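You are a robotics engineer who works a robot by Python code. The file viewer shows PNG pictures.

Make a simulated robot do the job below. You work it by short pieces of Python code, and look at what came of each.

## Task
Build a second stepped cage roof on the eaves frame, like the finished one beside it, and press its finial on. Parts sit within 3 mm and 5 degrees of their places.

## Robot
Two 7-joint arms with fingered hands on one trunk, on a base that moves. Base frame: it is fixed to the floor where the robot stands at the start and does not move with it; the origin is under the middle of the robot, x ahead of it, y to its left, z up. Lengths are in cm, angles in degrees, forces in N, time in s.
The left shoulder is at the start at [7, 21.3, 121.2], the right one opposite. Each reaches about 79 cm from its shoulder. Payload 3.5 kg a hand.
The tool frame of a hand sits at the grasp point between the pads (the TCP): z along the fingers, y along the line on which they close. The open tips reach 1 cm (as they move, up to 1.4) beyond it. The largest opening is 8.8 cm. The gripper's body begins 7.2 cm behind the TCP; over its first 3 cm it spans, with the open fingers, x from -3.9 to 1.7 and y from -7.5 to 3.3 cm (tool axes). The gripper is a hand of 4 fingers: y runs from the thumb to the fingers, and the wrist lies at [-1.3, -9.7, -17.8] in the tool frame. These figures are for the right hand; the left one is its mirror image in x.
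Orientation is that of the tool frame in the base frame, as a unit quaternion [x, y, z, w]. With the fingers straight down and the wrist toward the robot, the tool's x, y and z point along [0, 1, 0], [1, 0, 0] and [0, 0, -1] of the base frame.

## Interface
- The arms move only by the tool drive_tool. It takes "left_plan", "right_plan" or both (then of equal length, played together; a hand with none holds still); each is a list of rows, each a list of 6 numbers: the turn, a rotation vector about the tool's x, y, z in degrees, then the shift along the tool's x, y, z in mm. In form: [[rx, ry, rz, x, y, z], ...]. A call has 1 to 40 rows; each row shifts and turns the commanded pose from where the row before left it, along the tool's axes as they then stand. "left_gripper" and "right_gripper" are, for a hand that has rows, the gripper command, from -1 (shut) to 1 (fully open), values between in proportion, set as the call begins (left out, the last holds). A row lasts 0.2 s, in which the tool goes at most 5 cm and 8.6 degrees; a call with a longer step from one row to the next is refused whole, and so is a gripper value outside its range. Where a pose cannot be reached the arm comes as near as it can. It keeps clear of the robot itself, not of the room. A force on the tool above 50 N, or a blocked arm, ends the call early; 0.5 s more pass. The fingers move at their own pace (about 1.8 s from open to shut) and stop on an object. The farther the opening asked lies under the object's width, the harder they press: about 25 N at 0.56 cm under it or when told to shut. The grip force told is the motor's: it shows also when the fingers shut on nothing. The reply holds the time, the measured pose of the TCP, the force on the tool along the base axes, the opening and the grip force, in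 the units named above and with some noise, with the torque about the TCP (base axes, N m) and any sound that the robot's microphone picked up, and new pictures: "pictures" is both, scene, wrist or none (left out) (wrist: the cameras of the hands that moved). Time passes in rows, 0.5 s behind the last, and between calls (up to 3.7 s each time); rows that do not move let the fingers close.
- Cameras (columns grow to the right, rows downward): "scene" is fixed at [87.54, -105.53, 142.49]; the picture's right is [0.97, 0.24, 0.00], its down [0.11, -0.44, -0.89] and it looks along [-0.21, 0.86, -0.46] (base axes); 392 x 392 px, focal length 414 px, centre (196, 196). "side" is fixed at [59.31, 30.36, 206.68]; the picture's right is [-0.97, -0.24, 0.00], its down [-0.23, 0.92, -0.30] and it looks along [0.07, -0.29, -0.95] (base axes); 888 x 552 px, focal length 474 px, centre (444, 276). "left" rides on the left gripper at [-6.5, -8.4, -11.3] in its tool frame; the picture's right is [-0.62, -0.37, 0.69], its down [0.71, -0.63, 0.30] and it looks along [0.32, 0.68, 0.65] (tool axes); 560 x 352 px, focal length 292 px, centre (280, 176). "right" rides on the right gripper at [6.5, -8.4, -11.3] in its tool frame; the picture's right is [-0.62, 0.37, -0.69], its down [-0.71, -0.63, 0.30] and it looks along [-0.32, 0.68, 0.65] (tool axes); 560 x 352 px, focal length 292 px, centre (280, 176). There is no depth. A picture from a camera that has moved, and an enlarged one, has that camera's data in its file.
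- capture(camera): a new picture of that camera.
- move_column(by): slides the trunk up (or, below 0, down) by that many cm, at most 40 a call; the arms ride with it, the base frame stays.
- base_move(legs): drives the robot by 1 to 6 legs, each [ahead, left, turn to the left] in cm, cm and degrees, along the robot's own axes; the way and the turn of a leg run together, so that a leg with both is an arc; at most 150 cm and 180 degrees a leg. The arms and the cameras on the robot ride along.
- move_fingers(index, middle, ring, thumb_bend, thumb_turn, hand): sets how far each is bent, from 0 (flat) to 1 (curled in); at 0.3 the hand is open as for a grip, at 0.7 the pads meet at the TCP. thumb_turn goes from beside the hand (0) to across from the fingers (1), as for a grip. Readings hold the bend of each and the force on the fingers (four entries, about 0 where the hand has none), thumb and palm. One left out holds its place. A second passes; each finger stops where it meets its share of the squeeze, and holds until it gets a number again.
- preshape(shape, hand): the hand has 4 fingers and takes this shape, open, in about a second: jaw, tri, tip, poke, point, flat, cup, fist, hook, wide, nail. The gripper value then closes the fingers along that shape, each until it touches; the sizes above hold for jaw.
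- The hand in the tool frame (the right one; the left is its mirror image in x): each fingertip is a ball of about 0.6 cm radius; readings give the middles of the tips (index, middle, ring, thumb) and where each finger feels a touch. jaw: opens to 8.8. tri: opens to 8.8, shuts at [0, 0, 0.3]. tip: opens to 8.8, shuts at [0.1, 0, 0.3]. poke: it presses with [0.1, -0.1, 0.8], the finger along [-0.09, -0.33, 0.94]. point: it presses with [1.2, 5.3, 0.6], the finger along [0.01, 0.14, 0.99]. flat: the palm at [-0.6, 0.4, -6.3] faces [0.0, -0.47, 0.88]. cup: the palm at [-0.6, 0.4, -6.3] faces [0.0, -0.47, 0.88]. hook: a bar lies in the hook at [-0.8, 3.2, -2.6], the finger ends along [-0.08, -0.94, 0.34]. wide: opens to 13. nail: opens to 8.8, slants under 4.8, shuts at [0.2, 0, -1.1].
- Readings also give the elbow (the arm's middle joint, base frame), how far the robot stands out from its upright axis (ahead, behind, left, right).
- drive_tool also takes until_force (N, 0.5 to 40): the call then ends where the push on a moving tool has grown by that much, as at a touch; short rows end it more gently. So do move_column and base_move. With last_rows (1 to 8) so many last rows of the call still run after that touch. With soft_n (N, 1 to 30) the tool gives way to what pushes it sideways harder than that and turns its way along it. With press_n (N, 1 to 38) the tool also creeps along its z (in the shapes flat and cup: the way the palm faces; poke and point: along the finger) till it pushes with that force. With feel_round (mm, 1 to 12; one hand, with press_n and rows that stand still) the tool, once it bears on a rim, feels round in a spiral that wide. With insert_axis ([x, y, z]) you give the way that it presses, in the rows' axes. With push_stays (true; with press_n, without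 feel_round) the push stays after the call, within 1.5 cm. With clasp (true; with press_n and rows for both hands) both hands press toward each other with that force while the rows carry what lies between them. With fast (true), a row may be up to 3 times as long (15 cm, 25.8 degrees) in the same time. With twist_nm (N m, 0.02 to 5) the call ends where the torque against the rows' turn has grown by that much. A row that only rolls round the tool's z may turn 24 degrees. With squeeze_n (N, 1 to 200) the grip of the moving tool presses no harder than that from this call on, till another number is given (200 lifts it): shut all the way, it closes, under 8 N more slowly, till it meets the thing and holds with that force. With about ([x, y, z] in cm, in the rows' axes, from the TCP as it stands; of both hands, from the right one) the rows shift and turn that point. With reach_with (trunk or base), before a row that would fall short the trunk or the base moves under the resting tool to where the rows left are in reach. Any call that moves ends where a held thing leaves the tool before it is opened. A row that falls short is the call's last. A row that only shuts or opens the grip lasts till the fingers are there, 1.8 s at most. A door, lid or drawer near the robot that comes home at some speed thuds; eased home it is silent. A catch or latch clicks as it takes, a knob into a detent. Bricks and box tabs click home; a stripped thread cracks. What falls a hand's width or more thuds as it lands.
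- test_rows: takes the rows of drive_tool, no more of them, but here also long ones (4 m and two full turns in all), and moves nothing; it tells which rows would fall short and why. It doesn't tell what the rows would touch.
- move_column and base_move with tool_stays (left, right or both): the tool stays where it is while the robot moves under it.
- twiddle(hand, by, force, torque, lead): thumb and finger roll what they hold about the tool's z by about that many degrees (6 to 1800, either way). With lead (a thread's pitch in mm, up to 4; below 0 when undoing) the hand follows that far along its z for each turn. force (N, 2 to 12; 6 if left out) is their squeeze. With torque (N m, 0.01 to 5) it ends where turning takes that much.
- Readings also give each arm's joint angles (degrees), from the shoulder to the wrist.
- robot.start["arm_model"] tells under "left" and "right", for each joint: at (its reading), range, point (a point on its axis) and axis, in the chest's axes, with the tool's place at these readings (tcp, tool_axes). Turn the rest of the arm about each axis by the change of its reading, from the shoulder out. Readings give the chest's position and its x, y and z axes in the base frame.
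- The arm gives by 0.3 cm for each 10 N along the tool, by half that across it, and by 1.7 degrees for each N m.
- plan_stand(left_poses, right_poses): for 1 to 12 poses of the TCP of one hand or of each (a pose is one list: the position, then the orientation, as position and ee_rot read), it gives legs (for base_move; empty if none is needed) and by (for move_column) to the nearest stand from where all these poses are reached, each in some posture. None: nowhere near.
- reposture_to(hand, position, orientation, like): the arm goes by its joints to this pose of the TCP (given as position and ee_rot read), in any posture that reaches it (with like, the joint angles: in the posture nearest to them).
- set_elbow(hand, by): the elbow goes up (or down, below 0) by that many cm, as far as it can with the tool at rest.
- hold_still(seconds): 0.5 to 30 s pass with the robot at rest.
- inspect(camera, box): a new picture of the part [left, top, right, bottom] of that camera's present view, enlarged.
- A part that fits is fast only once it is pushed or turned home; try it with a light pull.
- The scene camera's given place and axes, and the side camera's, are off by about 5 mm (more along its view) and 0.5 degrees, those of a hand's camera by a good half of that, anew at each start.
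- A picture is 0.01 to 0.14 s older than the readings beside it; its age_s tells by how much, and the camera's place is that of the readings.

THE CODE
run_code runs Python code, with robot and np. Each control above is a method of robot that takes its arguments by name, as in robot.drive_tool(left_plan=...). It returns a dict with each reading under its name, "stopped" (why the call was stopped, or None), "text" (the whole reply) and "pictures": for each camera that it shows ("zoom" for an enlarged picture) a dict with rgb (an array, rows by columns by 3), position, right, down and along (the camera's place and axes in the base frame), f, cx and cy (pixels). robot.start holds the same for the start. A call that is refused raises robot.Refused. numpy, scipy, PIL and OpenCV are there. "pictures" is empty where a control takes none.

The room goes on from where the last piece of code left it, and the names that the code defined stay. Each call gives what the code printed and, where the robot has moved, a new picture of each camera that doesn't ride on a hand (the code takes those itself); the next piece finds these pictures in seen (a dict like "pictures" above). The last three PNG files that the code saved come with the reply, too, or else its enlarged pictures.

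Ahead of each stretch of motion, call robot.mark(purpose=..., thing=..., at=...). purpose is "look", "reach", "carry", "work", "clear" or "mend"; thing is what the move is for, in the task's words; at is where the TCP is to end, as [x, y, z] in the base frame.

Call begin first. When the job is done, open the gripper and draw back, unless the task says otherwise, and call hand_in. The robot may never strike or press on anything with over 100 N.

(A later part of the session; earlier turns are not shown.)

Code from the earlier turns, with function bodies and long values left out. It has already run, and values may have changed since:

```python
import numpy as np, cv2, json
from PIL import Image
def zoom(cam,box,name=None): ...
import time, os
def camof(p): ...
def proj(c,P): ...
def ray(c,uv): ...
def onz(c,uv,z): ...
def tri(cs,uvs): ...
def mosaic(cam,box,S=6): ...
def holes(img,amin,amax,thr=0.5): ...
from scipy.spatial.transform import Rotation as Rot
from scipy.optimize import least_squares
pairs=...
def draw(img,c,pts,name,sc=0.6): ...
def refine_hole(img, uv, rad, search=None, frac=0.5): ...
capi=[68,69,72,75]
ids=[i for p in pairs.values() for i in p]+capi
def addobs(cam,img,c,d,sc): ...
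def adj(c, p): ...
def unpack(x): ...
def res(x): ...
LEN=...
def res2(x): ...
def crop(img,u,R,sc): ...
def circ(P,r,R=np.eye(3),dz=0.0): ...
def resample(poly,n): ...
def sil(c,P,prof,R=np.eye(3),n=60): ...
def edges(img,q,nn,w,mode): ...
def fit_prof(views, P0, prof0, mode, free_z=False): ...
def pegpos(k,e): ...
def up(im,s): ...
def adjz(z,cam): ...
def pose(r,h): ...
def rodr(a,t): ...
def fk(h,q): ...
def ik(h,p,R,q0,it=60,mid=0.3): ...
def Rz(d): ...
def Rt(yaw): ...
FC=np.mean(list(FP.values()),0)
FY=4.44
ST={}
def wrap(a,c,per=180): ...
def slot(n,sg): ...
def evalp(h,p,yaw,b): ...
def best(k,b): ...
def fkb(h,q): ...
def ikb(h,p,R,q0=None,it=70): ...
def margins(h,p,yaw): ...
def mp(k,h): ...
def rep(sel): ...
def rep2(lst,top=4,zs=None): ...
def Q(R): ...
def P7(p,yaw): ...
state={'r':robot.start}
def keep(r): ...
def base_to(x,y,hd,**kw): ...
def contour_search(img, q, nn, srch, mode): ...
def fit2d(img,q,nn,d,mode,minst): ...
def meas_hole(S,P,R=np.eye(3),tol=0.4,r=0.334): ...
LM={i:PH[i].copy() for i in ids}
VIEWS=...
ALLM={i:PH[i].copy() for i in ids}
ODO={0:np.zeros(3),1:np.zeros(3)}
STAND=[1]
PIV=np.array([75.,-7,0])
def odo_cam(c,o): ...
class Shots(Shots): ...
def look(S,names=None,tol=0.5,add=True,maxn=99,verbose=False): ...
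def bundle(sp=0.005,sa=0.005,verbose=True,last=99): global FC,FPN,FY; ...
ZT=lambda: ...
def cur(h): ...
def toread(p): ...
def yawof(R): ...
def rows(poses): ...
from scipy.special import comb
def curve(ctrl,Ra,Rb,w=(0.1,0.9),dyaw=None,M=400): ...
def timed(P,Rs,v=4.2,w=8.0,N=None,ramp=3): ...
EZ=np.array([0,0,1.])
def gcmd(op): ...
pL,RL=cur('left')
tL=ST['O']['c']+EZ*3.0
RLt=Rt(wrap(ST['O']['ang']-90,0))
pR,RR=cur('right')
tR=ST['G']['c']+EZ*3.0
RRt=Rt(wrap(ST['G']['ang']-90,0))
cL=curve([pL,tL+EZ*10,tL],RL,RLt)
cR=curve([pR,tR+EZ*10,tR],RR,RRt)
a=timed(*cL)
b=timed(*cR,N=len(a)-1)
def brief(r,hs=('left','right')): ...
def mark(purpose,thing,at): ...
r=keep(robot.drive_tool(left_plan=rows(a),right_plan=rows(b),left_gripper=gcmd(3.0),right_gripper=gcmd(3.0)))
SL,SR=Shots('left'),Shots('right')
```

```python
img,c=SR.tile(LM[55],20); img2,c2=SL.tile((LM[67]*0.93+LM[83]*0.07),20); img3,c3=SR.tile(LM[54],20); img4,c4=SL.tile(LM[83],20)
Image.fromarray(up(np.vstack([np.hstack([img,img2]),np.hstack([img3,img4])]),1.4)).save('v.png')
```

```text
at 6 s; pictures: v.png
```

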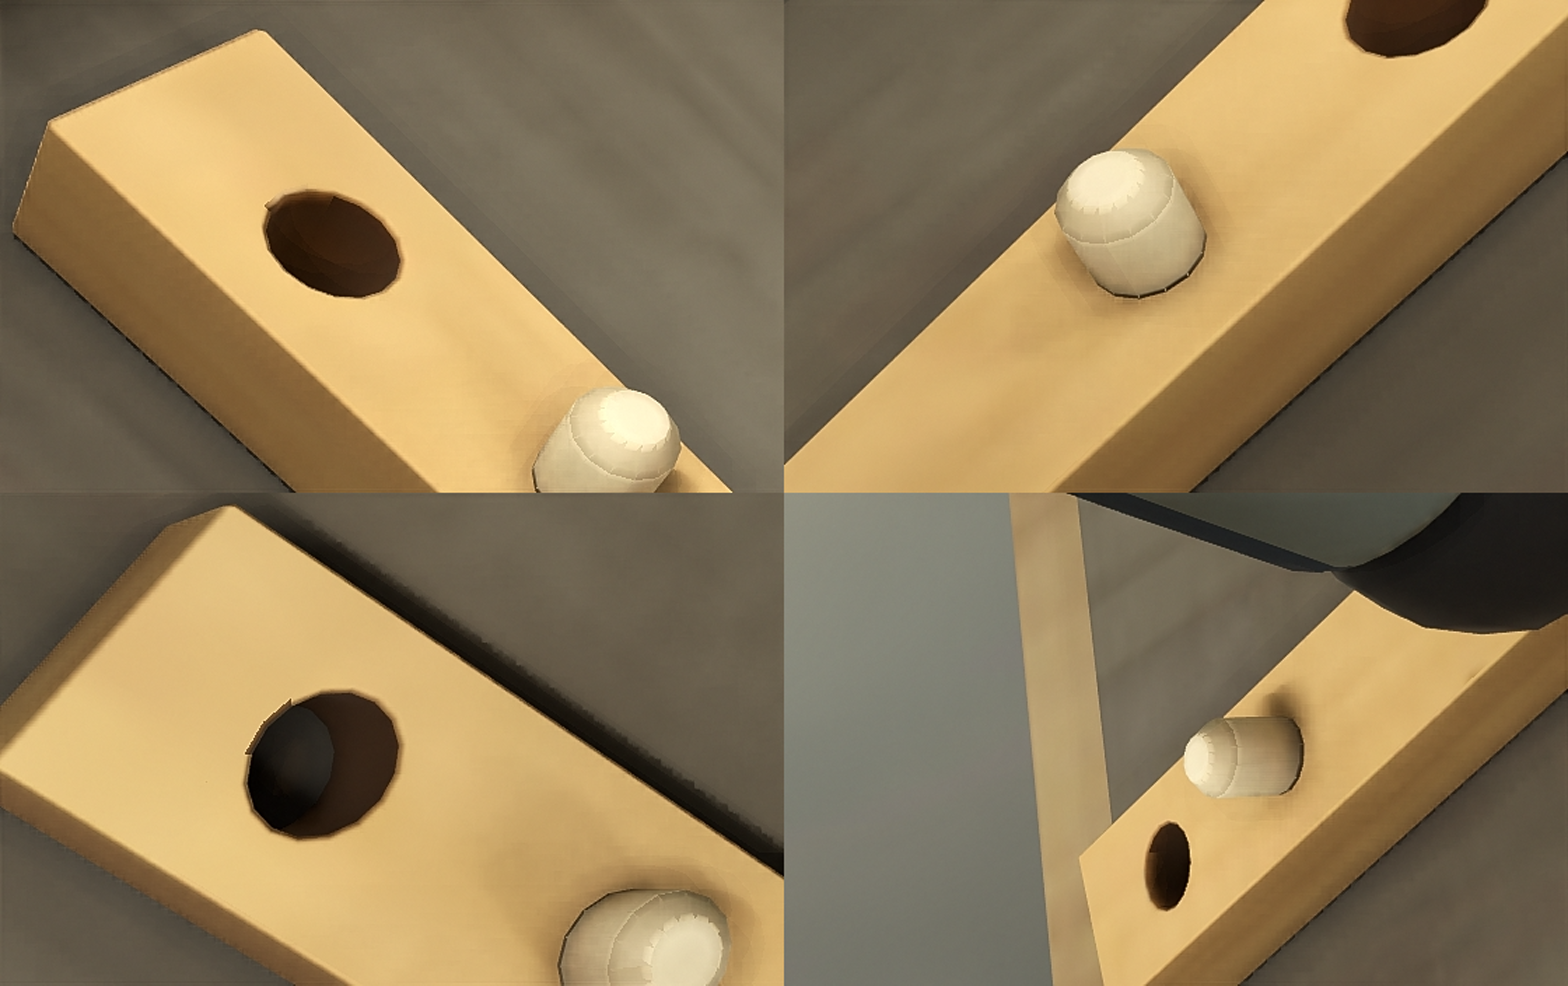

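```python
DIM=dict(W=1.5,H=1.2,OV=1.2,rh=0.335,rp=0.297,h1=0.70,r2=0.18,h2=0.90)
def prof_of(kind): return [(DIM['rh'],0)] if kind=='hole' else [(DIM['rp'],0),(DIM['rp'],DIM['h1']),(DIM['r2'],DIM['h2'])]
def coarse(S,P,R,kind,tol):
    # centre of a hole or a peg near its predicted place
    if not S.inview(P,1): return None
    k=S.pxcm(P); img,c=S.tile(P+R[:,2]*(0.45 if kind=='peg' else 0),k*((0.5 if kind=='hole' else 0.7)+tol)+1); k*=c['f']/S.nom['f']
    q,nn=sil(c,P,prof_of(kind),R); s=min(1,40/k)
    im=cv2.resize(img,None,fx=s,fy=s,interpolation=cv2.INTER_AREA) if s<1 else img
    d,sc=contour_search(im,q*s,nn,k*s*tol*1.3,kind)
    if sc<(0.5 if kind=='hole' else 0.4): return None
    d,inl,dr=fit2d(im,q*s,nn,d,kind,5 if kind=='hole' else 2.5)
    if inl<(0.7 if kind=='hole' else 0.45): return None
    u=proj(c,P)+d/s
    return dict(xy=np.array([(u[0]-c['cx'])/c['f'],(u[1]-c['cy'])/c['f']]),inl=inl,sc=sc,d=d/s/k,dr=dr/s/k)
def meas_hole(S,P,R=np.eye(3),tol=0.4): return coarse(S,np.asarray(P,float),R,'hole',tol)
def unit(c): d=dict(c); d['f']=1; d['cx']=d['cy']=0; return d
def fine(S,P,R,kind,wcm):
    k=S.pxcm(P); img,c=S.tile(P+R[:,2]*(0.45 if kind=='peg' else 0),k*0.7+1); k*=c['f']/S.nom['f']
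    q,nn=sil(c,P,prof_of(kind),R,48); w=max(1.5,wcm*k); off,st=edges(img,q,nn,w,kind)
    ok=(st>(5 if kind=='hole' else 3))&(np.abs(off)<w-0.3); e=(q+off[:,None]*nn)[ok]
    return (e-[c['cx'],c['cy']])/c['f'],nn[ok],max(0.2,0.005*k)/c['f']*(1 if kind=='hole' else 1.5)
def fineline(S,A,B,wcm):
    M=(A+B)/2
    if not(S.inview(A,2) and S.inview(B,2)): return None
    ua,ub=proj(S.c,A),proj(S.c,B); img,c=S.tile(M,np.abs(ua-ub).max()*0.6+3); k=S.pxcm(M)*c['f']/S.nom['f']
    t=np.linspace(0,1,12)[:,None]; q=proj(c,A*(1-t)+B*t); d=q[-1]-q[0]; d/=np.linalg.norm(d); nn=np.tile([d[1],-d[0]],(12,1))
    w=max(1.5,wcm*k); off,st=edges(img,q,nn,w,'any'); ok=(st>4)&(np.abs(off)<w-0.3); e=(q+off[:,None]*nn)[ok]
    if ok.sum()<6: return None
    return (e-[c['cx'],c['cy']])/c['f'],nn[ok],max(0.3,0.006*k)/c['f']
def cres(cu,P,R,kind,e,nn):
    u=np.vstack([proj(cu,circ(P,r,R,z)) for r,z in prof_of(kind)]); return (nn@u.T).max(1)-(e*nn).sum(1)
def lres(cu,A,B,e):
    a,b=proj(cu,A),proj(cu,B); d=(b-a)/np.linalg.norm(b-a); return (e-a)@np.array([d[1],-d[0]])
def localize(S,feats,tol=0.4,verbose=True,maxn=8):
    # feats: list of (name,kind,P) that stand still; corrects this hand camera's pose
    got=[]
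    for n,kind,P in sorted([f for f in feats if S.inview(f[2],4)],key=lambda f:np.linalg.norm(f[2]-S.c['position'])):
        m=coarse(S,P,np.eye(3),kind,tol)
        if m: got.append((n,kind,P,m))
        if len(got)>=maxn: break
    pr=np.array([.15]*3+[.2]*3)
    def rs(x):
        S.dp=x; cu=unit(S.c); return np.concatenate([(proj(cu,P)-m['xy'])*1752/(0.5 if kind=='hole' else 1.5) for n,kind,P,m in got]+[x/pr])
    s=least_squares(rs,np.zeros(6),loss='soft_l1',f_scale=3); s=least_squares(rs,s.x,loss='cauchy',f_scale=3); r=rs(s.x)
    e=np.linalg.norm(r[:-6].reshape(-1,2),axis=1); S.static=[(n,kind,P) for (n,kind,P,m),ee in zip(got,e) if ee<8]
    if verbose: print(S.cam,'dp',s.x.round(3),{g[0]:round(float(ee),1) for g,ee in zip(got,e)})
    return got
def stickfeats(k):
    i,j=pairs[k]; a,b=ALLM[i],ALLM[j]; d=(b-a)/np.linalg.norm(b-a)
    return [(k+'h0','hole',a),(k+'h1','hole',b),(k+'p0','peg',a+1.8*d),(k+'p1','peg',b-1.8*d)]
LOOSE=set(pairs)
def statics(): return [f for k in sorted(LOOSE) for f in stickfeats(k)]
localize(SR,statics(),0.5,maxn=20); localize(SL,statics(),0.5)
# section of the sticks
def dimfit(items):
    keys=['W','H','OV','rh','rp','h1','r2','h2']
    for wcm in(0.12,0.05,0.03):
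        E=[]
        for S,k,sg in items:
            Rk=Rz(ST[k]['ang']); c0=ST[k]['c']; L=LEN[k]
            for n,kind,P in stickfeats(k):
                if S.inview(P,8) and (P-c0)@Rk[:,0]*sg>0: E.append((S,kind,P,fine(S,P,np.eye(3),kind,min(wcm,0.04))))
            side=np.sign((S.c['position']-c0)@Rk[:,1])
            fs=[lambda y=y,z=z,L=L,sg=sg,Rk=Rk,c0=c0:[c0+Rk@np.array([sg*(L/2+x),y*DIM['W']/2,-z*DIM['H']]) for x in(-0.8,0.9)] for y,z in((1,0),(-1,0),(side,1))]
            fs.append(lambda L=L,sg=sg,Rk=Rk,c0=c0:[c0+Rk@np.array([sg*(L/2+DIM['OV']),y,0]) for y in(-.5,.5)])
            for f in fs:
                m=fineline(S,*f(),wcm)
                if m: E.append((S,'line',f,m))
        def rs(x):
            DIM.update(zip(keys,x))
            return np.concatenate([(lres(unit(S.c),*P(),m[0]) if kind=='line' else cres(unit(S.c),P,np.eye(3),kind,m[0],m[1]))/m[2] for S,kind,P,m in E])
        s=least_squares(rs,[DIM[k] for k in keys],loss='cauchy'); rs(s.x); print({k:round(float(v),3) for k,v in DIM.items()},np.median(np.abs(s.fun)).round(2),len(E))
dimfit([(SR,'G',1),(SR,'H',1),(SR,'I',-1),(SL,'O',-1),(SR,'J',-1)])
Image.fromarray(np.zeros((8,8,3),np.uint8)).save('v.png')
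```

```text
right dp [ 0.091 -0.025  0.064  0.025  0.003 -0.035] {'Hh1': 0.3, 'Hp1': 1.6, 'Gp1': 0.8, 'Gh1': 0.5, 'Jp0': 1.2, 'Jh0': 0.5, 'Ip0': 1.9, 'Ih0': 0.3, 'Gp0': 2.0, 'Gh0': 1.0, 'Fh1': 0.5, 'Fp1': 2.2}
left dp [ 0.008  0.072 -0.015 -0.032  0.006  0.02 ] {'Op0': 2.9, 'Oh0': 0.6, 'Op1': 0.7, 'Oh1': 0.3}
{'W': 1.384, 'H': 1.142, 'OV': 1.19, 'rh': 0.333, 'rp': 0.288, 'h1': 0.74, 'r2': 0.176, 'h2': 0.92} 0.75 28
{'W': 1.384, 'H': 1.142, 'OV': 1.19, 'rh': 0.333, 'rp': 0.289, 'h1': 0.743, 'r2': 0.174, 'h2': 0.921} 0.69 28
{'W': 1.384, 'H': 1.142, 'OV': 1.19, 'rh': 0.332, 'rp': 0.287, 'h1': 0.748, 'r2': 0.174, 'h2': 0.921} 0.72 28
at 6 s; pictures: v.png
```

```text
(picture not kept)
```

```python
def frame_of(c): return c['position'],np.stack([c['right'],c['down'],c['along']],1)
def tool_true(S):
    h=S.cam; p,R=cur(h); dp=S.dp.copy(); p1,B1=frame_of(S.c); S.dp=np.zeros(6); p0,B0=frame_of(S.c); S.dp=dp
    D=B1@B0.T; return D@(p-p0)+p1,D@R
def line(p0,Ra,p1,Rb,fr):
    rv=Rot.from_matrix(Ra.T@Rb).as_rotvec(); out=[(p0,Ra)]
    for fxy,fz in fr:
        d=p1-p0; out.append((p0+d*np.array([fxy,fxy,fz]),Ra@Rot.from_rotvec(rv*fxy).as_matrix()))
    return out
GZ=-0.12
pl={}
for S,k in((SL,'O'),(SR,'G')):
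    p,R=tool_true(S); tp=ST[k]['c']+EZ*GZ; tR=Rt(wrap(ST[k]['ang']-90,0)); print(S.cam,(tp-p).round(2))
    pl[S.cam+'_plan']=rows(line(p,R,tp,tR,[(.6,.25),(1,.62),(1,.9),(1,1)]))
mark('reach','long stick for the first course (and a stick for the second)',ST['O']['c']+EZ*GZ)
r=keep(robot.drive_tool(**pl)); brief(r)
SL,SR=Shots('left'),Shots('right'); localize(SL,statics(),0.5); localize(SR,statics(),0.5)
for S,k in((SL,'O'),(SR,'G')):
    p,R=tool_true(S); print(k,(R.T@(ST[k]['c']-p)).round(2))
z=zoom('scene',[300,175,340,215])
Image.fromarray(np.hstack([SL.base,SR.base,z['rgb'][:352]])).save('v.png')
```

```text
left [ 0.1   0.09 -3.23]
right [-0.04  0.06 -3.18]
t 7.7 stopped: None
left [96.58 35.92 90.17] yaw 14.16 tilt [0.28 0.36] F [-0.4, -0.9, 5.1] T [-0.07, 0.14, 0.03] gap 2.92 0.1 ff [0.0, 0.0, 0.0, 0.0, 4.5, 0.1] q [96, 23, 33, 44, 23, -12, -35]
right [95.37 -2.82 90.2 ] yaw 4.15 tilt [0.14 0.49] F [-0.9, 0.4, 4.4] T [0.02, 0.12, 0.01] gap 2.95 0.1 ff [0.0, 0.0, 0.0, 0.0, 4.2, 0.0] q [107, -16, 10, 62, 14, -8, 10]
["left joints allow a turn about the tool's z of: [30.0, -30.0]", "right joints allow a turn about the tool's z of: [30.0, -60.0]"]
left dp [0.062 0.175 0.017 0.028 0.066 0.109] {'Op0': 3.2, 'Oh0': 0.5, 'Oh1': 0.1}
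right dp [-0.022 -0.061  0.007 -0.046 -0.029  0.028] {'Hh1': 0.4, 'Hp1': 1.7, 'Gp1': 0.5, 'Gh1': 0.0, 'Ip0': 14.7, 'Ih0': 0.3, 'Gp0': 2.1, 'Gh0': 0.6}
O [ 0.1   0.08 -0.01]
G [-0.16  0.07  0.12]
at 8 s; pictures: scene, side, v.png
```

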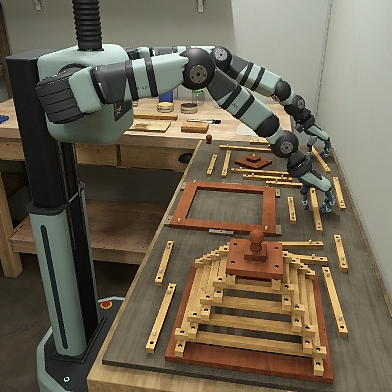

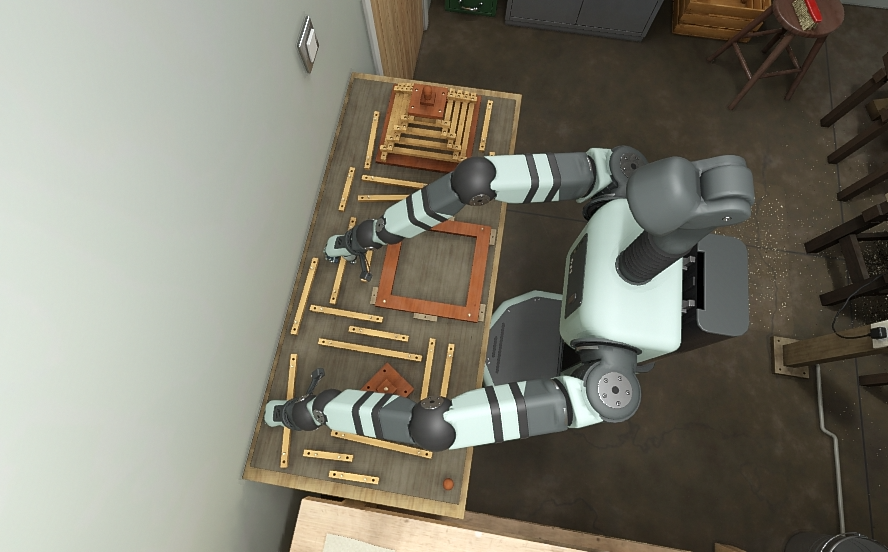

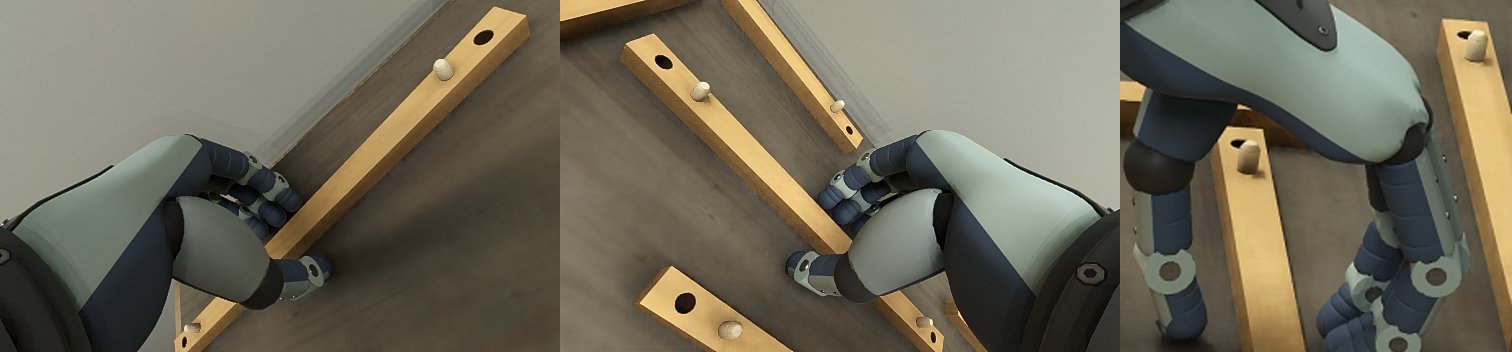

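```python
print(r['left_fingertips'],r['right_fingertips'])
r=keep(robot.drive_tool(left_plan=[[0,0,0,0,0,-1.5],[0]*6],right_plan=[[0,0,0,0,0,-1.5],[0]*6],left_gripper=-1,right_gripper=-1)); print(r['text'])
SL,SR=Shots('left'),Shots('right')
z=zoom('scene',[305,185,345,225]); z2=zoom('right',[220,170,340,300]); z3=zoom('left',[220,170,340,300])
Image.fromarray(np.vstack([np.hstack([SL.base,SR.base,np.zeros((352,392,3),np.uint8)]),np.hstack([z3['rgb'],z2['rgb'],z['rgb'][:352]])])).save('v.png')
```

```text
[[-0.56, 2.08, 0.34], [0.88, 2.08, 0.29], [2.38, 2.07, -0.03], [-0.03, -2.08, 0.21]] [[0.53, 2.14, 0.29], [-0.86, 2.03, 0.3], [-2.27, 2.25, -0.05], [0.0, -2.07, 0.26]]
clock: 8.6
left_position: [96.57, 35.93, 90.21]
left_ee_rot: [0.614, 0.79, 0.003, -0.001]
left_wrist_force: [-1.3, 0.4, 5.4]
left_ft_torque: [0.01, 0.16, 0.0]
left_finger_gap: 1.46
left_grasp_force: 0.0
left_shape: jaw
left_bend: [0.64, 0.64, 0.65, 0.63, 1.0]
left_finger forces: [0.0, 0.0, 0.2, 0.0, 4.7, 0.0]
left_fingertips: [[-0.54, 1.26, 0.37], [0.92, 1.17, 0.3], [2.27, 1.19, 0.02], [0.06, -1.67, 0.35]]
left_touch: [-, -, -, [-0.16, -2.03, 1.1]]
left_joint angles: [96.4, 23.0, 32.9, 43.5, 23.2, -12.3, -34.6]
left_elbow: [60.95, 30.34, 121.76]
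right_position: [95.31, -2.89, 90.33]
right_ee_rot: [0.681, 0.733, 0.003, -0.002]
right_wrist_force: [-1.4, 0.6, 3.7]
right_ft_torque: [-0.02, 0.09, -0.03]
right_finger_gap: 1.36
right_grasp_force: 0.0
right_shape: jaw
right_bend: [0.64, 0.64, 0.65, 0.64, 1.0]
right_finger forces: [0.0, 0.1, 0.1, 0.1, 3.3, 0.0]
right_fingertips: [[0.55, 1.34, 0.33], [-0.91, 1.22, 0.29], [-2.27, 1.17, 0.01], [-0.03, -1.43, 0.29]]
right_touch: [-, -, -, [0.28, -1.84, 1.15]]
right_joint angles: [107.3, -15.9, 9.9, 61.8, 14.5, -8.0, 9.8]
right_elbow: [64.73, -13.72, 126.96]
left joints allow a turn about the tool's z of: [30.0, -30.0]
right joints allow a turn about the tool's z of: [30.0, -60.0]
trunk travel left (down, up): [-77.5, 6.5]
robot x, y, heading: [28.58, -3.68, 4.5]
stands out: [74.9, 26.5, 39.4, 27.8]
chest position: [29.11, -3.43, 121.2]
chest axes: [[0.9972, 0.075, -0.0025], [-0.075, 0.9972, -0.0007], [0.0024, 0.0008, 1.0]]
at 9 s; pictures: scene, side, v.png
```

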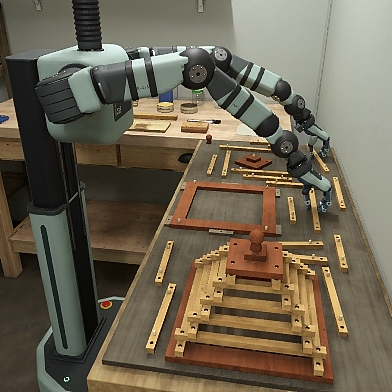

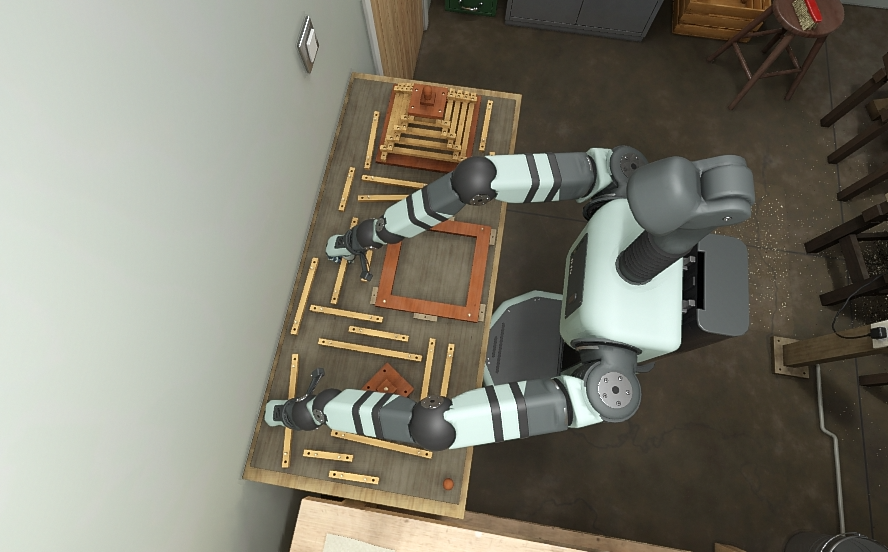

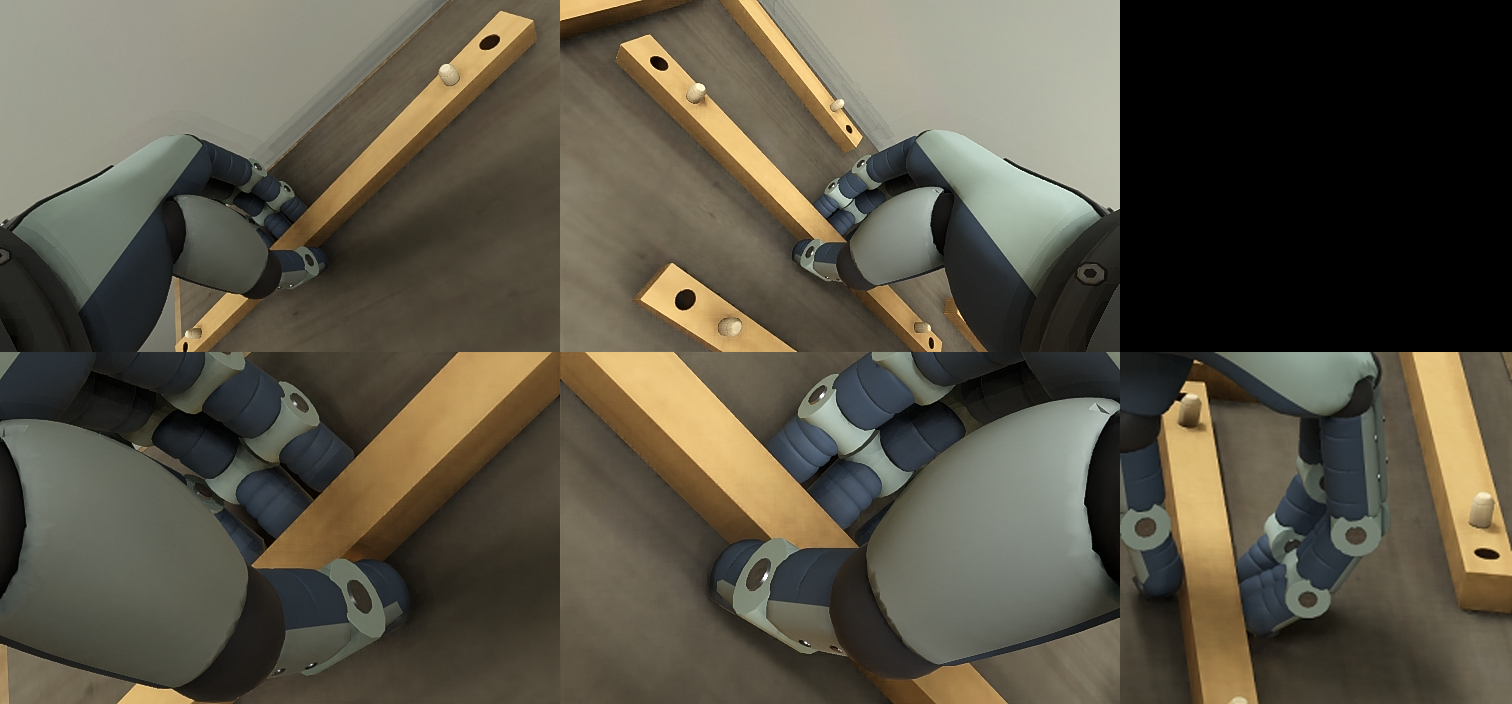

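```python
r=keep(robot.drive_tool(left_plan=[[0,0,0,0,0,-1.3],[0]*6,[0]*6],right_plan=[[0,0,0,0,0,-1.0],[0]*6,[0]*6])); brief(r)
for h in('left','right'): print(r[h+'_fingertips'],r.get(h+'_touch'))
```

```text
t 9.7 stopped: None
left [96.56 36.19 90.25] yaw 14.23 tilt [0.12 0.34] F [-0.4, 0.0, 0.0] T [-0.04, -0.01, -0.01] gap 0.6 25.4 ff [16.4, 7.6, 1.7, 0.1, 24.9, 0.1] q [97, 23, 33, 44, 23, -12, -35]
right [95.43 -2.86 90.34] yaw 4.24 tilt [0.07 0.25] F [-0.1, -0.5, 0.7] T [0.01, 0.0, -0.02] gap 0.75 25.1 ff [15.4, 6.1, 4.1, 0.1, 25.6, 0.0] q [108, -16, 10, 62, 14, -8, 10]
["left joints allow a turn about the tool's z of: [30.0, -30.0]", "right joints allow a turn about the tool's z of: [30.0, -60.0]"]
[[-0.3, 1.05, 0.27], [0.93, 0.75, 0.32], [2.29, 0.6, -0.1], [-0.22, -1.08, 0.16]] [[-0.41, 0.73, 0.4], [0.77, 0.38, 0.3], [2.2, 0.18, -0.15], [-0.09, -0.8, 0.18]]
[[1.14, 0.94, 0.34], [-0.83, 0.91, 0.38], [-2.35, 0.76, 0.03], [0.23, -1.24, 0.19]] [[1.1, 0.58, 0.27], [-0.75, 0.55, 0.38], [-2.27, 0.52, 0.01], [0.21, -0.74, 0.15]]
at 10 s; pictures: scene, side
```

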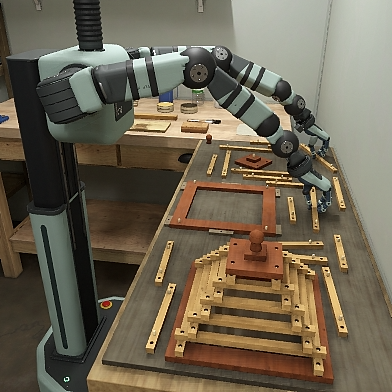

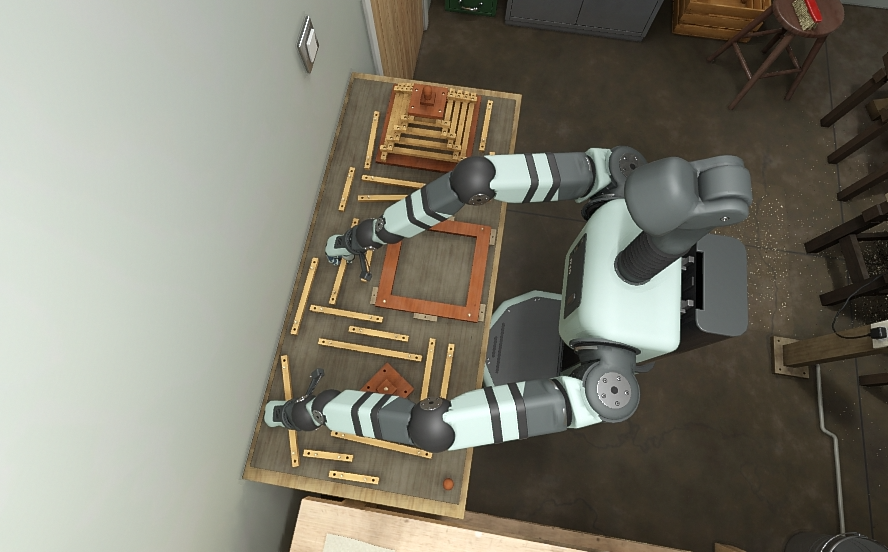

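```python
SL,SR=Shots('left'),Shots('right')
z=zoom('scene',[305,185,345,225]); z2=zoom('right',[220,170,340,300]); z3=zoom('left',[220,170,340,300]); z4=zoom('scene',[300,135,350,185])
Image.fromarray(np.vstack([np.hstack([SL.base,SR.base,z4['rgb'][:352]]),np.hstack([z3['rgb'],z2['rgb'],z['rgb'][:352]])])).save('v.png')
```

```text
at 10 s; pictures: v.png
```

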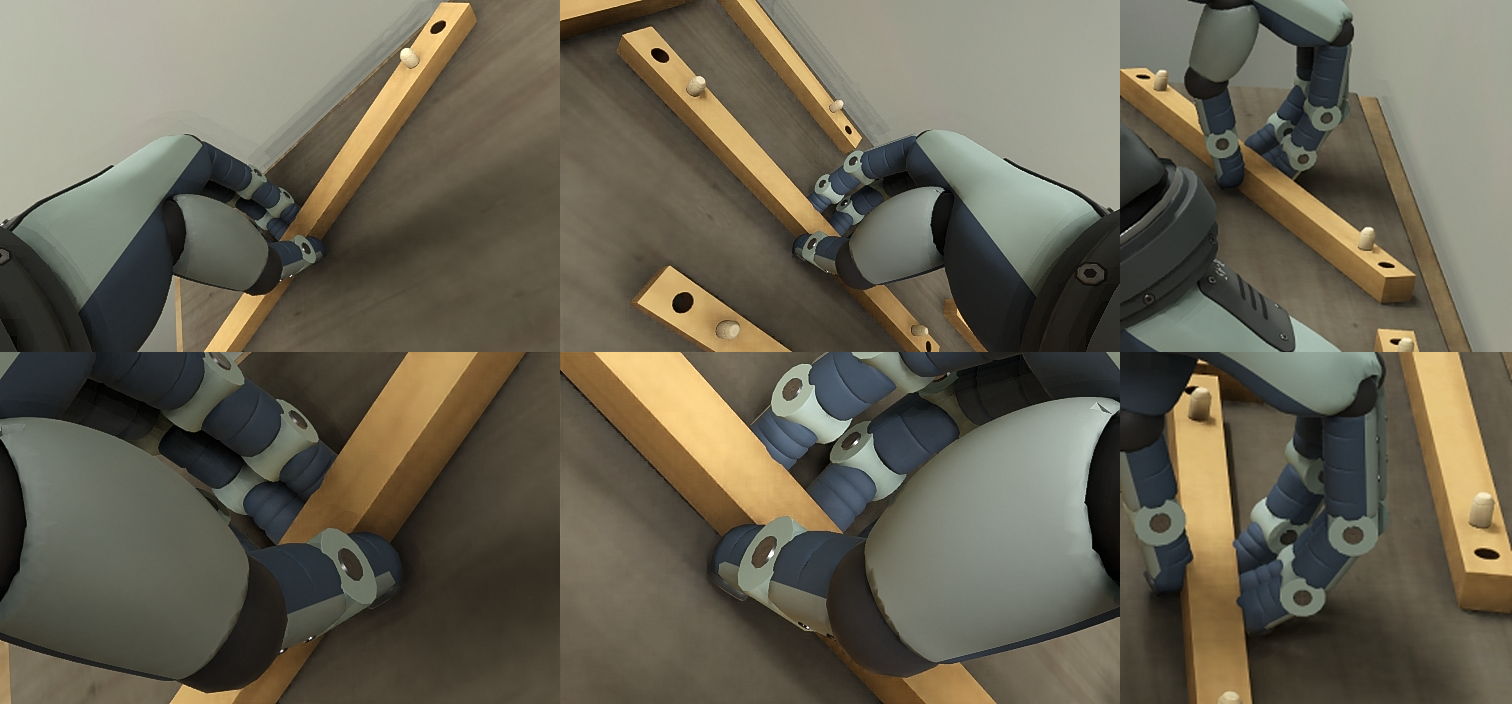

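```python
DIM.update(W=1.385,H=1.15,OV=1.19,rh=0.333,rp=0.292,h1=0.73,r2=0.176,h2=0.915)
FLIP=np.diag([1.,-1,-1])
def body_stick(L):
    W,H=DIM['W']/2,DIM['H']
    f=[('h+','hole',np.array([L/2,0,0])),('h-','hole',np.array([-L/2,0,0])),('p+','peg',np.array([L/2-1.8,0,0])),('p-','peg',np.array([-L/2+1.8,0,0]))]
    ln=[]
    for sg in(1,-1):
        segs=[(L/2-0.9,L/2+0.9)]+([(L/2-5.2,L/2-3.4)] if L>14 else [])
        for a,b in segs:
            for y,z in((W,0),(-W,0),(W,-H),(-W,-H)): ln.append((np.array([sg*a,y,z]),np.array([sg*b,y,z])))
    return dict(f=f,ln=ln)
def xf(c,R,x): return c+x[:3],Rot.from_rotvec(np.radians(x[3:6])).as_matrix()@R
def fit_body(body,c0,R0_,hand,fixed=(),tol=0.6,prior=(.3,.3,.2,3,3,4),verbose=True,uselines=True):
    st=getattr(hand,'static',[]); pr=np.array(list(prior)+[.15]*3+[.2]*3); x=np.concatenate([np.zeros(6),hand.dp])
    stm=[(kind,P,coarse(hand,P,np.eye(3),kind,0.1)) for n,kind,P in st]; stm=[s for s in stm if s[2]]
    def solve(G,x):
        def rs(x):
            hand.dp=x[6:]; c,R=xf(c0,R0_,x); cu={id(S):unit(S.c) for S in[hand]+list(fixed)}
            return np.concatenate([(proj(cu[id(S)],c+R@p)-m['xy'])*m['w'] for S,n,kind,p,m in G]+[(proj(cu[id(hand)],P)-m['xy'])*1752/(0.5 if kind=='hole' else 1.5) for kind,P,m in stm]+[x/pr])
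        s=least_squares(rs,x,loss='soft_l1',f_scale=3); s=least_squares(rs,s.x,loss='cauchy',f_scale=3); r=rs(s.x)
        return s.x,np.linalg.norm(r[:2*len(G)].reshape(-1,2),axis=1)
    for Ss,tl in(([hand],tol),([hand]+list(fixed),0.35),([hand]+list(fixed),0.12)):
        c,R=xf(c0,R0_,x); G=[]
        for S in Ss:
            for n,kind,p in body['f']:
                m=coarse(S,c+R@p,R,kind,tl)
                if m: m['w']=S.nom['f']*6/((0.5 if kind=='hole' else 1.5)*(1 if S is hand else 0.5)); G.append((S,n,kind,p,m))
        if not G: print('nothing seen'); return None
        x,e=solve(G,x)
    G=[g for g,ee in zip(G,e) if ee<8]
    for wcm in(0.05,0.03):
        c,R=xf(c0,R0_,x); hand.dp=x[6:]
        E=[(S,kind,p,fine(S,c+R@p,R,kind,wcm)) for S,n,kind,p,m in G]; ES=[(kind,P,fine(hand,P,np.eye(3),kind,wcm)) for kind,P,m in stm]; EL=[]
        if uselines:
            for S in[hand]+list(fixed):
                cl=R.T@(S.c['position']-c); ends={np.sign(p[0]) for S_,n,kind,p,m in G if S_ is S}
                for a,b in body['ln']:
                    if np.sign(a[0]) not in ends or (a[2]<0 and (cl[1]*a[1]<0 or abs(cl[1])<4)): continue
                    m=fineline(S,c+R@a,c+R@b,wcm)
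                    if m: EL.append((S,a,b,m))
        def rs(x):
            hand.dp=x[6:]; c,R=xf(c0,R0_,x); cu={id(S):unit(S.c) for S in[hand]+list(fixed)}
            return np.concatenate([cres(cu[id(S)],c+R@p,R,kind,m[0],m[1])/m[2] for S,kind,p,m in E]+[cres(cu[id(hand)],P,np.eye(3),kind,m[0],m[1])/m[2] for kind,P,m in ES]+[lres(cu[id(S)],c+R@a,c+R@b,m[0])/m[2] for S,a,b,m in EL]+[3*x/pr])
        s=least_squares(rs,x,loss='cauchy',f_scale=1.5); x=s.x; r=rs(x)
    sd=3*np.sqrt(np.diag(np.linalg.inv(s.jac.T@s.jac))); c,R=xf(c0,R0_,x)
    if verbose: print('  fit',[S.cam[:2]+n for S,n,kind,p,m in G],'lines',len(EL),'static',len(ES),'med',np.median(np.abs(r)).round(2),'sd',sd[:6].round(3),'dp',x[6:].round(2))
    return c,R
def desc(c,R): return f"c {c.round(3)} yaw {np.degrees(np.arctan2(R[1,0],R[0,0])):.2f} pitch {np.degrees(R[2,0]):.2f} roll {np.degrees(R[2,1]):.2f}"
HELD={}
def guess_inhand(h):
    t=state['r'].get(h+'_touch'); t=[np.array(v) for v in t[:3] if v is not None and not isinstance(v,str)]
    sl=np.polyfit([v[0] for v in t],[v[1] for v in t],1)[0] if len(t)>1 else 0
    return np.degrees(np.arctan(sl))
def measure_held(h,fixed=('side','scene'),tol=0.5,S=None,feats=None,**kw):
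    S=S or Shots(h); localize(S,statics() if feats is None else feats,0.45,maxn=6); H=HELD[h]; p,R=tool_true(S)
    c,Rs=fit_body(H['body'],p+R@H['p'],R@H['R'],S,[Shots(k) for k in fixed],tol,**kw)
    p,R=tool_true(S); H['p']=R.T@(c-p); H['R']=R.T@Rs; H['world']=(c,Rs); H['tool']=(p,R); H['S']=S
    print(' ',h,H['k'],desc(c,Rs),'| in hand',H['p'].round(2),np.degrees(Rot.from_matrix(H['R']@FLIP).as_rotvec()).round(1))
    return c,Rs
def took(h,k):
    p,R=cur(h); LOOSE.discard(k)
    for i in pairs[k]: LM.pop(i,None)
    q=R.T@(ST[k]['c']-p); HELD[h]=dict(k=k,body=body_stick(LEN[k]),p=np.array([q[0],-0.1,q[2]]),R=Rz(guess_inhand(h))@FLIP)
took('left','O'); took('right','G')
t=time.time(); measure_held('left',S=SL); measure_held('right',S=SR); print(time.time()-t)
def blank(): Image.fromarray(np.zeros((8,8,3),np.uint8)).save('v.png')
blank()
```

```text
left dp [0. 0. 0. 0. 0. 0.] {}
  fit ['leh-', 'lep-', 'sih+', 'sih-', 'sip+', 'sip-', 'sch+', 'sch-', 'scp+', 'scp-'] lines 30 static 0 med 0.49 sd [0.003 0.004 0.006 0.107 0.212 0.017] dp [ 0.04  0.23 -0.03  0.02  0.07  0.05]
  left O c [96.3   36.114 90.098] yaw 115.94 pitch -0.00 roll 1.53 | in hand [-0.13 -0.08  0.06] [  1.7  -0.4 -11.8]
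right dp [-0.056  0.022 -0.031  0.155  0.011 -0.035] {'Hh1': 0.3, 'Hp1': 0.9, 'Ih0': 0.1}
  fit ['rih+', 'rih-', 'rip+', 'rip-', 'sih+', 'sih-', 'sip+', 'sch-', 'scp-'] lines 26 static 3 med 0.55 sd [0.004 0.004 0.01  0.059 0.178 0.021] dp [-0.04 -0.02 -0.05  0.05 -0.03 -0.1 ]
  right G c [95.119 -2.734 90.153] yaw 92.33 pitch 0.37 roll -0.55 | in hand [ 0.08 -0.27  0.2 ] [-0.5  0.2  2. ]
28.604907035827637
at 10 s; pictures: v.png
```

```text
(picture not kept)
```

```python
PLACED={}
CAPC=lambda: np.mean([ALLM[i] for i in capi],0)
FINIAL=np.array([56.3,42.5,88.9]); extra={'cap':True,'finial':True}
def boxes():
    B=[]; zt=ZT()
    def stick(n,c,ang,L):
        B.append((n,c-EZ*0.6,ang,(L/2+1.2,.7,.6)))
        for sg in(1,-1): B.append((n+'peg',c+Rz(ang)@np.array([sg*(L/2-1.8),0,.46]),ang,(.3,.3,.46)))
    for k in LOOSE: stick(k,ST[k]['c'],ST[k]['ang'],LEN[k])
    for k,(c,R,L) in PLACED.items(): stick('s%d'%k,c,np.degrees(np.arctan2(R[1,0],R[0,0])),L)
    B.append(('mat',np.array([81.5,-6.4,zt-1.2-5]),4.5,(26,58,5)))
    for sg in(1,-1):
        B.append(('frame',FC+Rz(FY)@np.array([sg*11.3,0,-.6]),FY,(1.75,13.1,.6))); B.append(('frame',FC+Rz(FY)@np.array([0,sg*11.3,-.6]),FY,(13.1,1.75,.6)))
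        for s2 in(1,-1): B.append(('cleat',FC+Rz(FY)@np.array([sg*13.8,s2*10.3,-.8]),FY,(.7,2.1,.45)))
        B.append(('cleat',FC+Rz(FY)@np.array([0,sg*13.8,-.8]),FY,(3,.7,.45)))
    for v in FPN.values(): B.append(('fpeg',v+EZ*.42,0,(.3,.3,.42)))
    M=np.array([83.55,-46.9,FC[2]])+RSH
    B.append(('roof0',M-EZ*.6,FY,(13.1,13.1,.6)))
    for n in range(1,10):
        L=23.4-1.8*(n-1); s=L-1.8
        for sg in(1,-1):
            B.append(('roof%d'%n,M+Rz(FY)@np.array([sg*s/2*(n%2),sg*s/2*(1-n%2),1.207*n-.6]),FY+90*(n%2),(L/2+1.2,.7,.6)))
    B+=[('roofcap',M+EZ*11.45,FY,(4.7,4.7,.6)),('roofboss',M+EZ*12.6,FY,(1.9,1.9,.6)),('rooffin',M+EZ*15.3,FY,(1.2,1.2,2.1))]
    if extra['cap']:
        c=CAPC(); d=ALLM[68]-ALLM[72]; an=np.degrees(np.arctan2(d[1],d[0])); B+=[('cap',c-EZ*.6,an,(4.7,4.7,.6)),('capboss',c+EZ*.6,an,(1.9,1.9,.6)),('cappeg',c+EZ*1.9,an,(.4,.4,.7))]
    if extra['finial']: B.append(('finial',FINIAL+EZ*2.1,0,(1.2,1.2,2.1)))
    B.append(('wall',np.array([107.3+10,-4.3,120]),4.55,(10,100,60)))
    return B
RSH=np.zeros(3)
def handpts(h,gap):
    g=gap/2+0.65; P=[]
    def chain(pts):
        for (a,ra),(b,rb) in zip(pts[:-1],pts[1:]):
            for t in np.linspace(0,1,4): P.append(list(np.array(a)*(1-t)+np.array(b)*t)+[ra*(1-t)+rb*t])
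    for x in(.5,-.9,-2.3): chain([((x,g,.3),.65),((x,g+1.1,-.8),.7),((x,min(g+1.8,4.6),-3),.8),((x,2.3,-6.7),1.0)])
    chain([((0,-g,.35),.8),((0,-g-.4,-1.6),.85),((0,-g*.5-1.6,-4.3),1.1),((0,-2.8,-7),1.6)])
    chain([((-1,1,-7.8),2.0),((-1,-5.5,-10.3),3.0),((-1.3,-6.6,-13.7),4.0),((-1.3,-9.7,-17.8),5.0)])
    chain([((6.7,-8.8,-11.8),2.0),((2.5,-7.5,-13.3),1.2)])
    P=np.array(P)
    if h=='left': P[:,0]*=-1
    return P
def heldpts(h):
    H=HELD[h]
    if 'pts' in H: Q_=H['pts']
    else:
        L=LEN[H['k']]; Q_=np.array([[x,y,-1.2,0] for x in np.linspace(-L/2-1.2,L/2+1.2,30) for y in(-.7,0,.7)])
    return np.hstack([Q_[:,:3]@H['R'].T+H['p'],Q_[:,3:]])
def clearance(h,poses,gap=3.0,held=False,skip=(0,0),ign=(),sub=4):
    pts=handpts(h,gap); pts=np.vstack([pts,heldpts(h)]) if held else pts; out={}; BX=[b for b in boxes() if b[0] not in ign]
    for i,((p0,Ra),(p1,Rb)) in enumerate(zip(poses[:-1],poses[1:])):
        for f in np.arange(1,sub+1)/sub:
            p=p0*(1-f)+p1*f
            if np.linalg.norm(p-poses[0][0])<skip[0] or np.linalg.norm(p-poses[-1][0])<skip[1]: continue
            W=pts[:,:3]@(Ra*(1-f)+Rb*f).T+p
            for n,c,an,hs in BX:
                d=np.abs((W-c)@Rz(an))-hs; dd=(np.linalg.norm(np.maximum(d,0),axis=1)+np.minimum(d.max(1),0)-pts[:,3]).min()
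                if dd<out.get(n,(9,))[0]: out[n]=(round(float(dd),2),i+1)
    return sorted(out.items(),key=lambda t:t[1][0])[:4]
def arc(p0,Ra,p1,Rb,top=None,w=(0.12,0.85),dyaw=None,via=None,h0=None,h1=None):
    top=top or max(p0[2],p1[2])+6
    a=np.array([p0[0],p0[1],top if h0 is None else p0[2]+h0]); b=np.array([p1[0],p1[1],top if h1 is None else p1[2]+h1])
    return curve([p0,(p0+a)/2,a]+([] if via is None else [np.array(v,float) for v in via])+[b,(p1+b)/2,p1],Ra,Rb,w,dyaw)
def slotpose(s):
    n=abs(s); sg=np.sign(s); return slot(n,sg),FY+90*(n%2)
def tool_for(h,c,ang):
    H=HELD[h]; p,R=cur(h)
    best=None
    for a in(ang,ang+180):
        Rs=Rz(a); Rt_=Rs@H['R'].T; want=H.get('yaw',0); e=abs(wrap(yawof(Rt_)-want,0,360))
        if best is None or e<best[0]: best=(e,c-Rt_@H['p'],Rt_)
    return best[1:]
def sync(cs,**kw):
    N=max(len(timed(*c,**kw))-1 for c in cs.values()); return {h:timed(*c,N=N,**kw) for h,c in cs.items()}
def test(P):
    r=robot.test_rows(**{h+'_plan':rows(v) for h,v in P.items()}); print(len(next(iter(P.values())))-1,'rows:',[l for l in r['text'].split('\n') if 'fingertips' not in l]); return r.get('every row is in reach') or 'every row is in reach' in r['text']
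HOV=0.92+0.6
c,an=slotpose(1); HELD['left']['yaw']=0; tp,tR=tool_for('left',c+EZ*HOV,an); print(tp,yawof(tR))
P=sync({'left':arc(*HELD['left']['tool'],tp,tR,top=99),'right':arc(*HELD['right']['tool'],np.array([67,-27,100.]),Rt(90),top=102,w=(0.15,1),h1=0)})
for h in P: print(h,clearance(h,P[h],1.0,True,(1.5,0)))
print(min(np.linalg.norm(a[0]-b[0]) for a,b in zip(P['left'],P['right'])))
test(P)
```

```text
[82.8446822  -6.07135988 92.94680211] -7.060058315605269
left [('fpeg', (0.69, 17)), ('Q', (1.09, 2)), ('frame', (1.53, 17)), ('mat', (1.66, 2))]
right [('J', (1.5, 2)), ('mat', (1.93, 2)), ('Jpeg', (2.08, 2)), ('F', (3.78, 2))]
24.978264447279372
17 rows: ['every row is in reach']
at 10 s; pictures: scene, side
```

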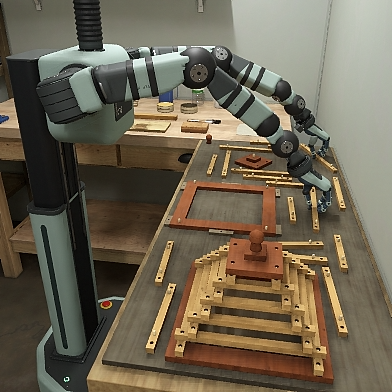

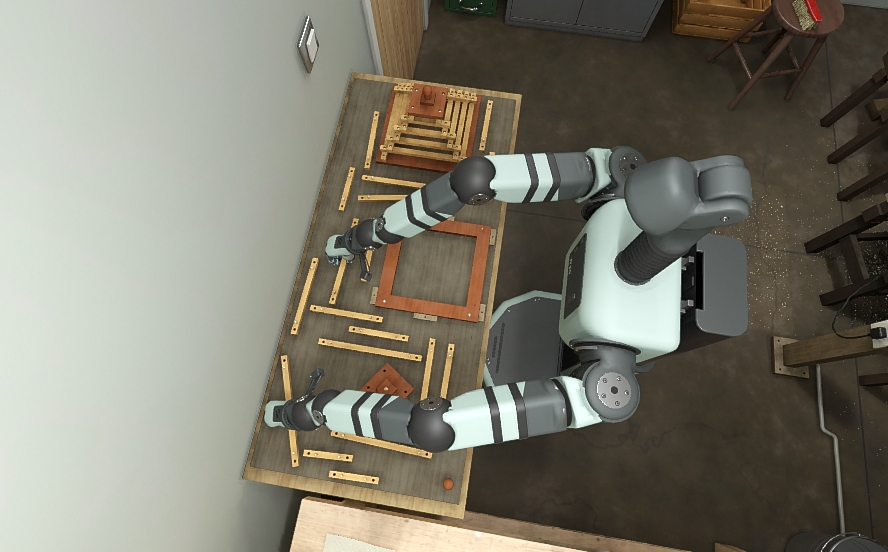

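```python
def run(P,**kw):
    r=keep(robot.drive_tool(**{h+'_plan':rows(v) for h,v in P.items()},**kw)); brief(r,list(P)); return r
def show(*ims,s=1):
    H=max(i.shape[0] for i in ims); im=np.hstack([np.pad(i,((0,H-i.shape[0]),(0,0),(0,0))) for i in ims]); Image.fromarray(up(im,s) if s!=1 else im).save('v.png')
def placedfeats(s):
    c,R,L=PLACED[s]; return [('s%d%s'%(s,n),kind,c+R@p) for n,kind,p in body_stick(L)['f']]
def statics():
    f=[f for k in sorted(LOOSE) for f in stickfeats(k)]
    f+=[('F'+k,'peg',v) for k,v in FPN.items() if (1 if k[0]=='f' else -1) not in PLACED]
    top=max([abs(s) for s in PLACED],default=0)
    for s in PLACED:
        if abs(s)>=top-3: f+=[g for g in placedfeats(s) if g[1]=='hole' or (abs(s)+1 not in PLACED and -abs(s)-1 not in PLACED) or abs(s)==top-1]
    return f
mark('carry','long stick to the far side of the eaves frame',tp)
r=run(P)
c,Rs=measure_held('left'); print(slotpose(1))
show(HELD['left']['S'].base,s=1.5)
```

```text
t 14.3 stopped: None
left [83.29 -6.32 93.28] yaw -7.13 tilt [1.9  0.45] F [0.3, 0.4, -0.7] T [0.01, 0.01, -0.01] gap 0.51 25.0 ff [13.3, 9.8, 2.6, 0.1, 25.6, 0.0] q [109, -8, 53, 86, 48, 17, -7]
right [ 66.64 -27.31  99.59] yaw 90.05 tilt [0.   0.34] F [0.0, -0.8, -0.3] T [0.03, -0.02, -0.02] gap 0.76 25.1 ff [14.0, 8.3, 2.4, 0.0, 24.7, 0.0] q [147, 20, -30, 122, -40, -34, -102]
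["left joints allow a turn about the tool's z of: [120.0, -40.0]", "right joints allow a turn about the tool's z of: [60.0, -100.0]"]
left dp [ 0.025 -0.003  0.002 -0.015 -0.011 -0.058] {'Hh0': 0.0, 'Hp0': 0.1, 'Fh1': 0.1}
nothing seen
Traceback (most recent call last):
  File "code32", line 17, in <module>
    c,Rs=measure_held('left'); print(slotpose(1))
         ~~~~~~~~~~~~^^^^^^^^
  File "code30", line 57, in measure_held
    c,Rs=fit_body(H['body'],p+R@H['p'],R@H['R'],S,[Shots(k) for k in fixed],tol,**kw)
    ^^^^
TypeError: cannot unpack non-iterable NoneType object
at 14 s; pictures: scene, side, 258_zoom.png, 261_zoom.png, 262_zoom.png
```

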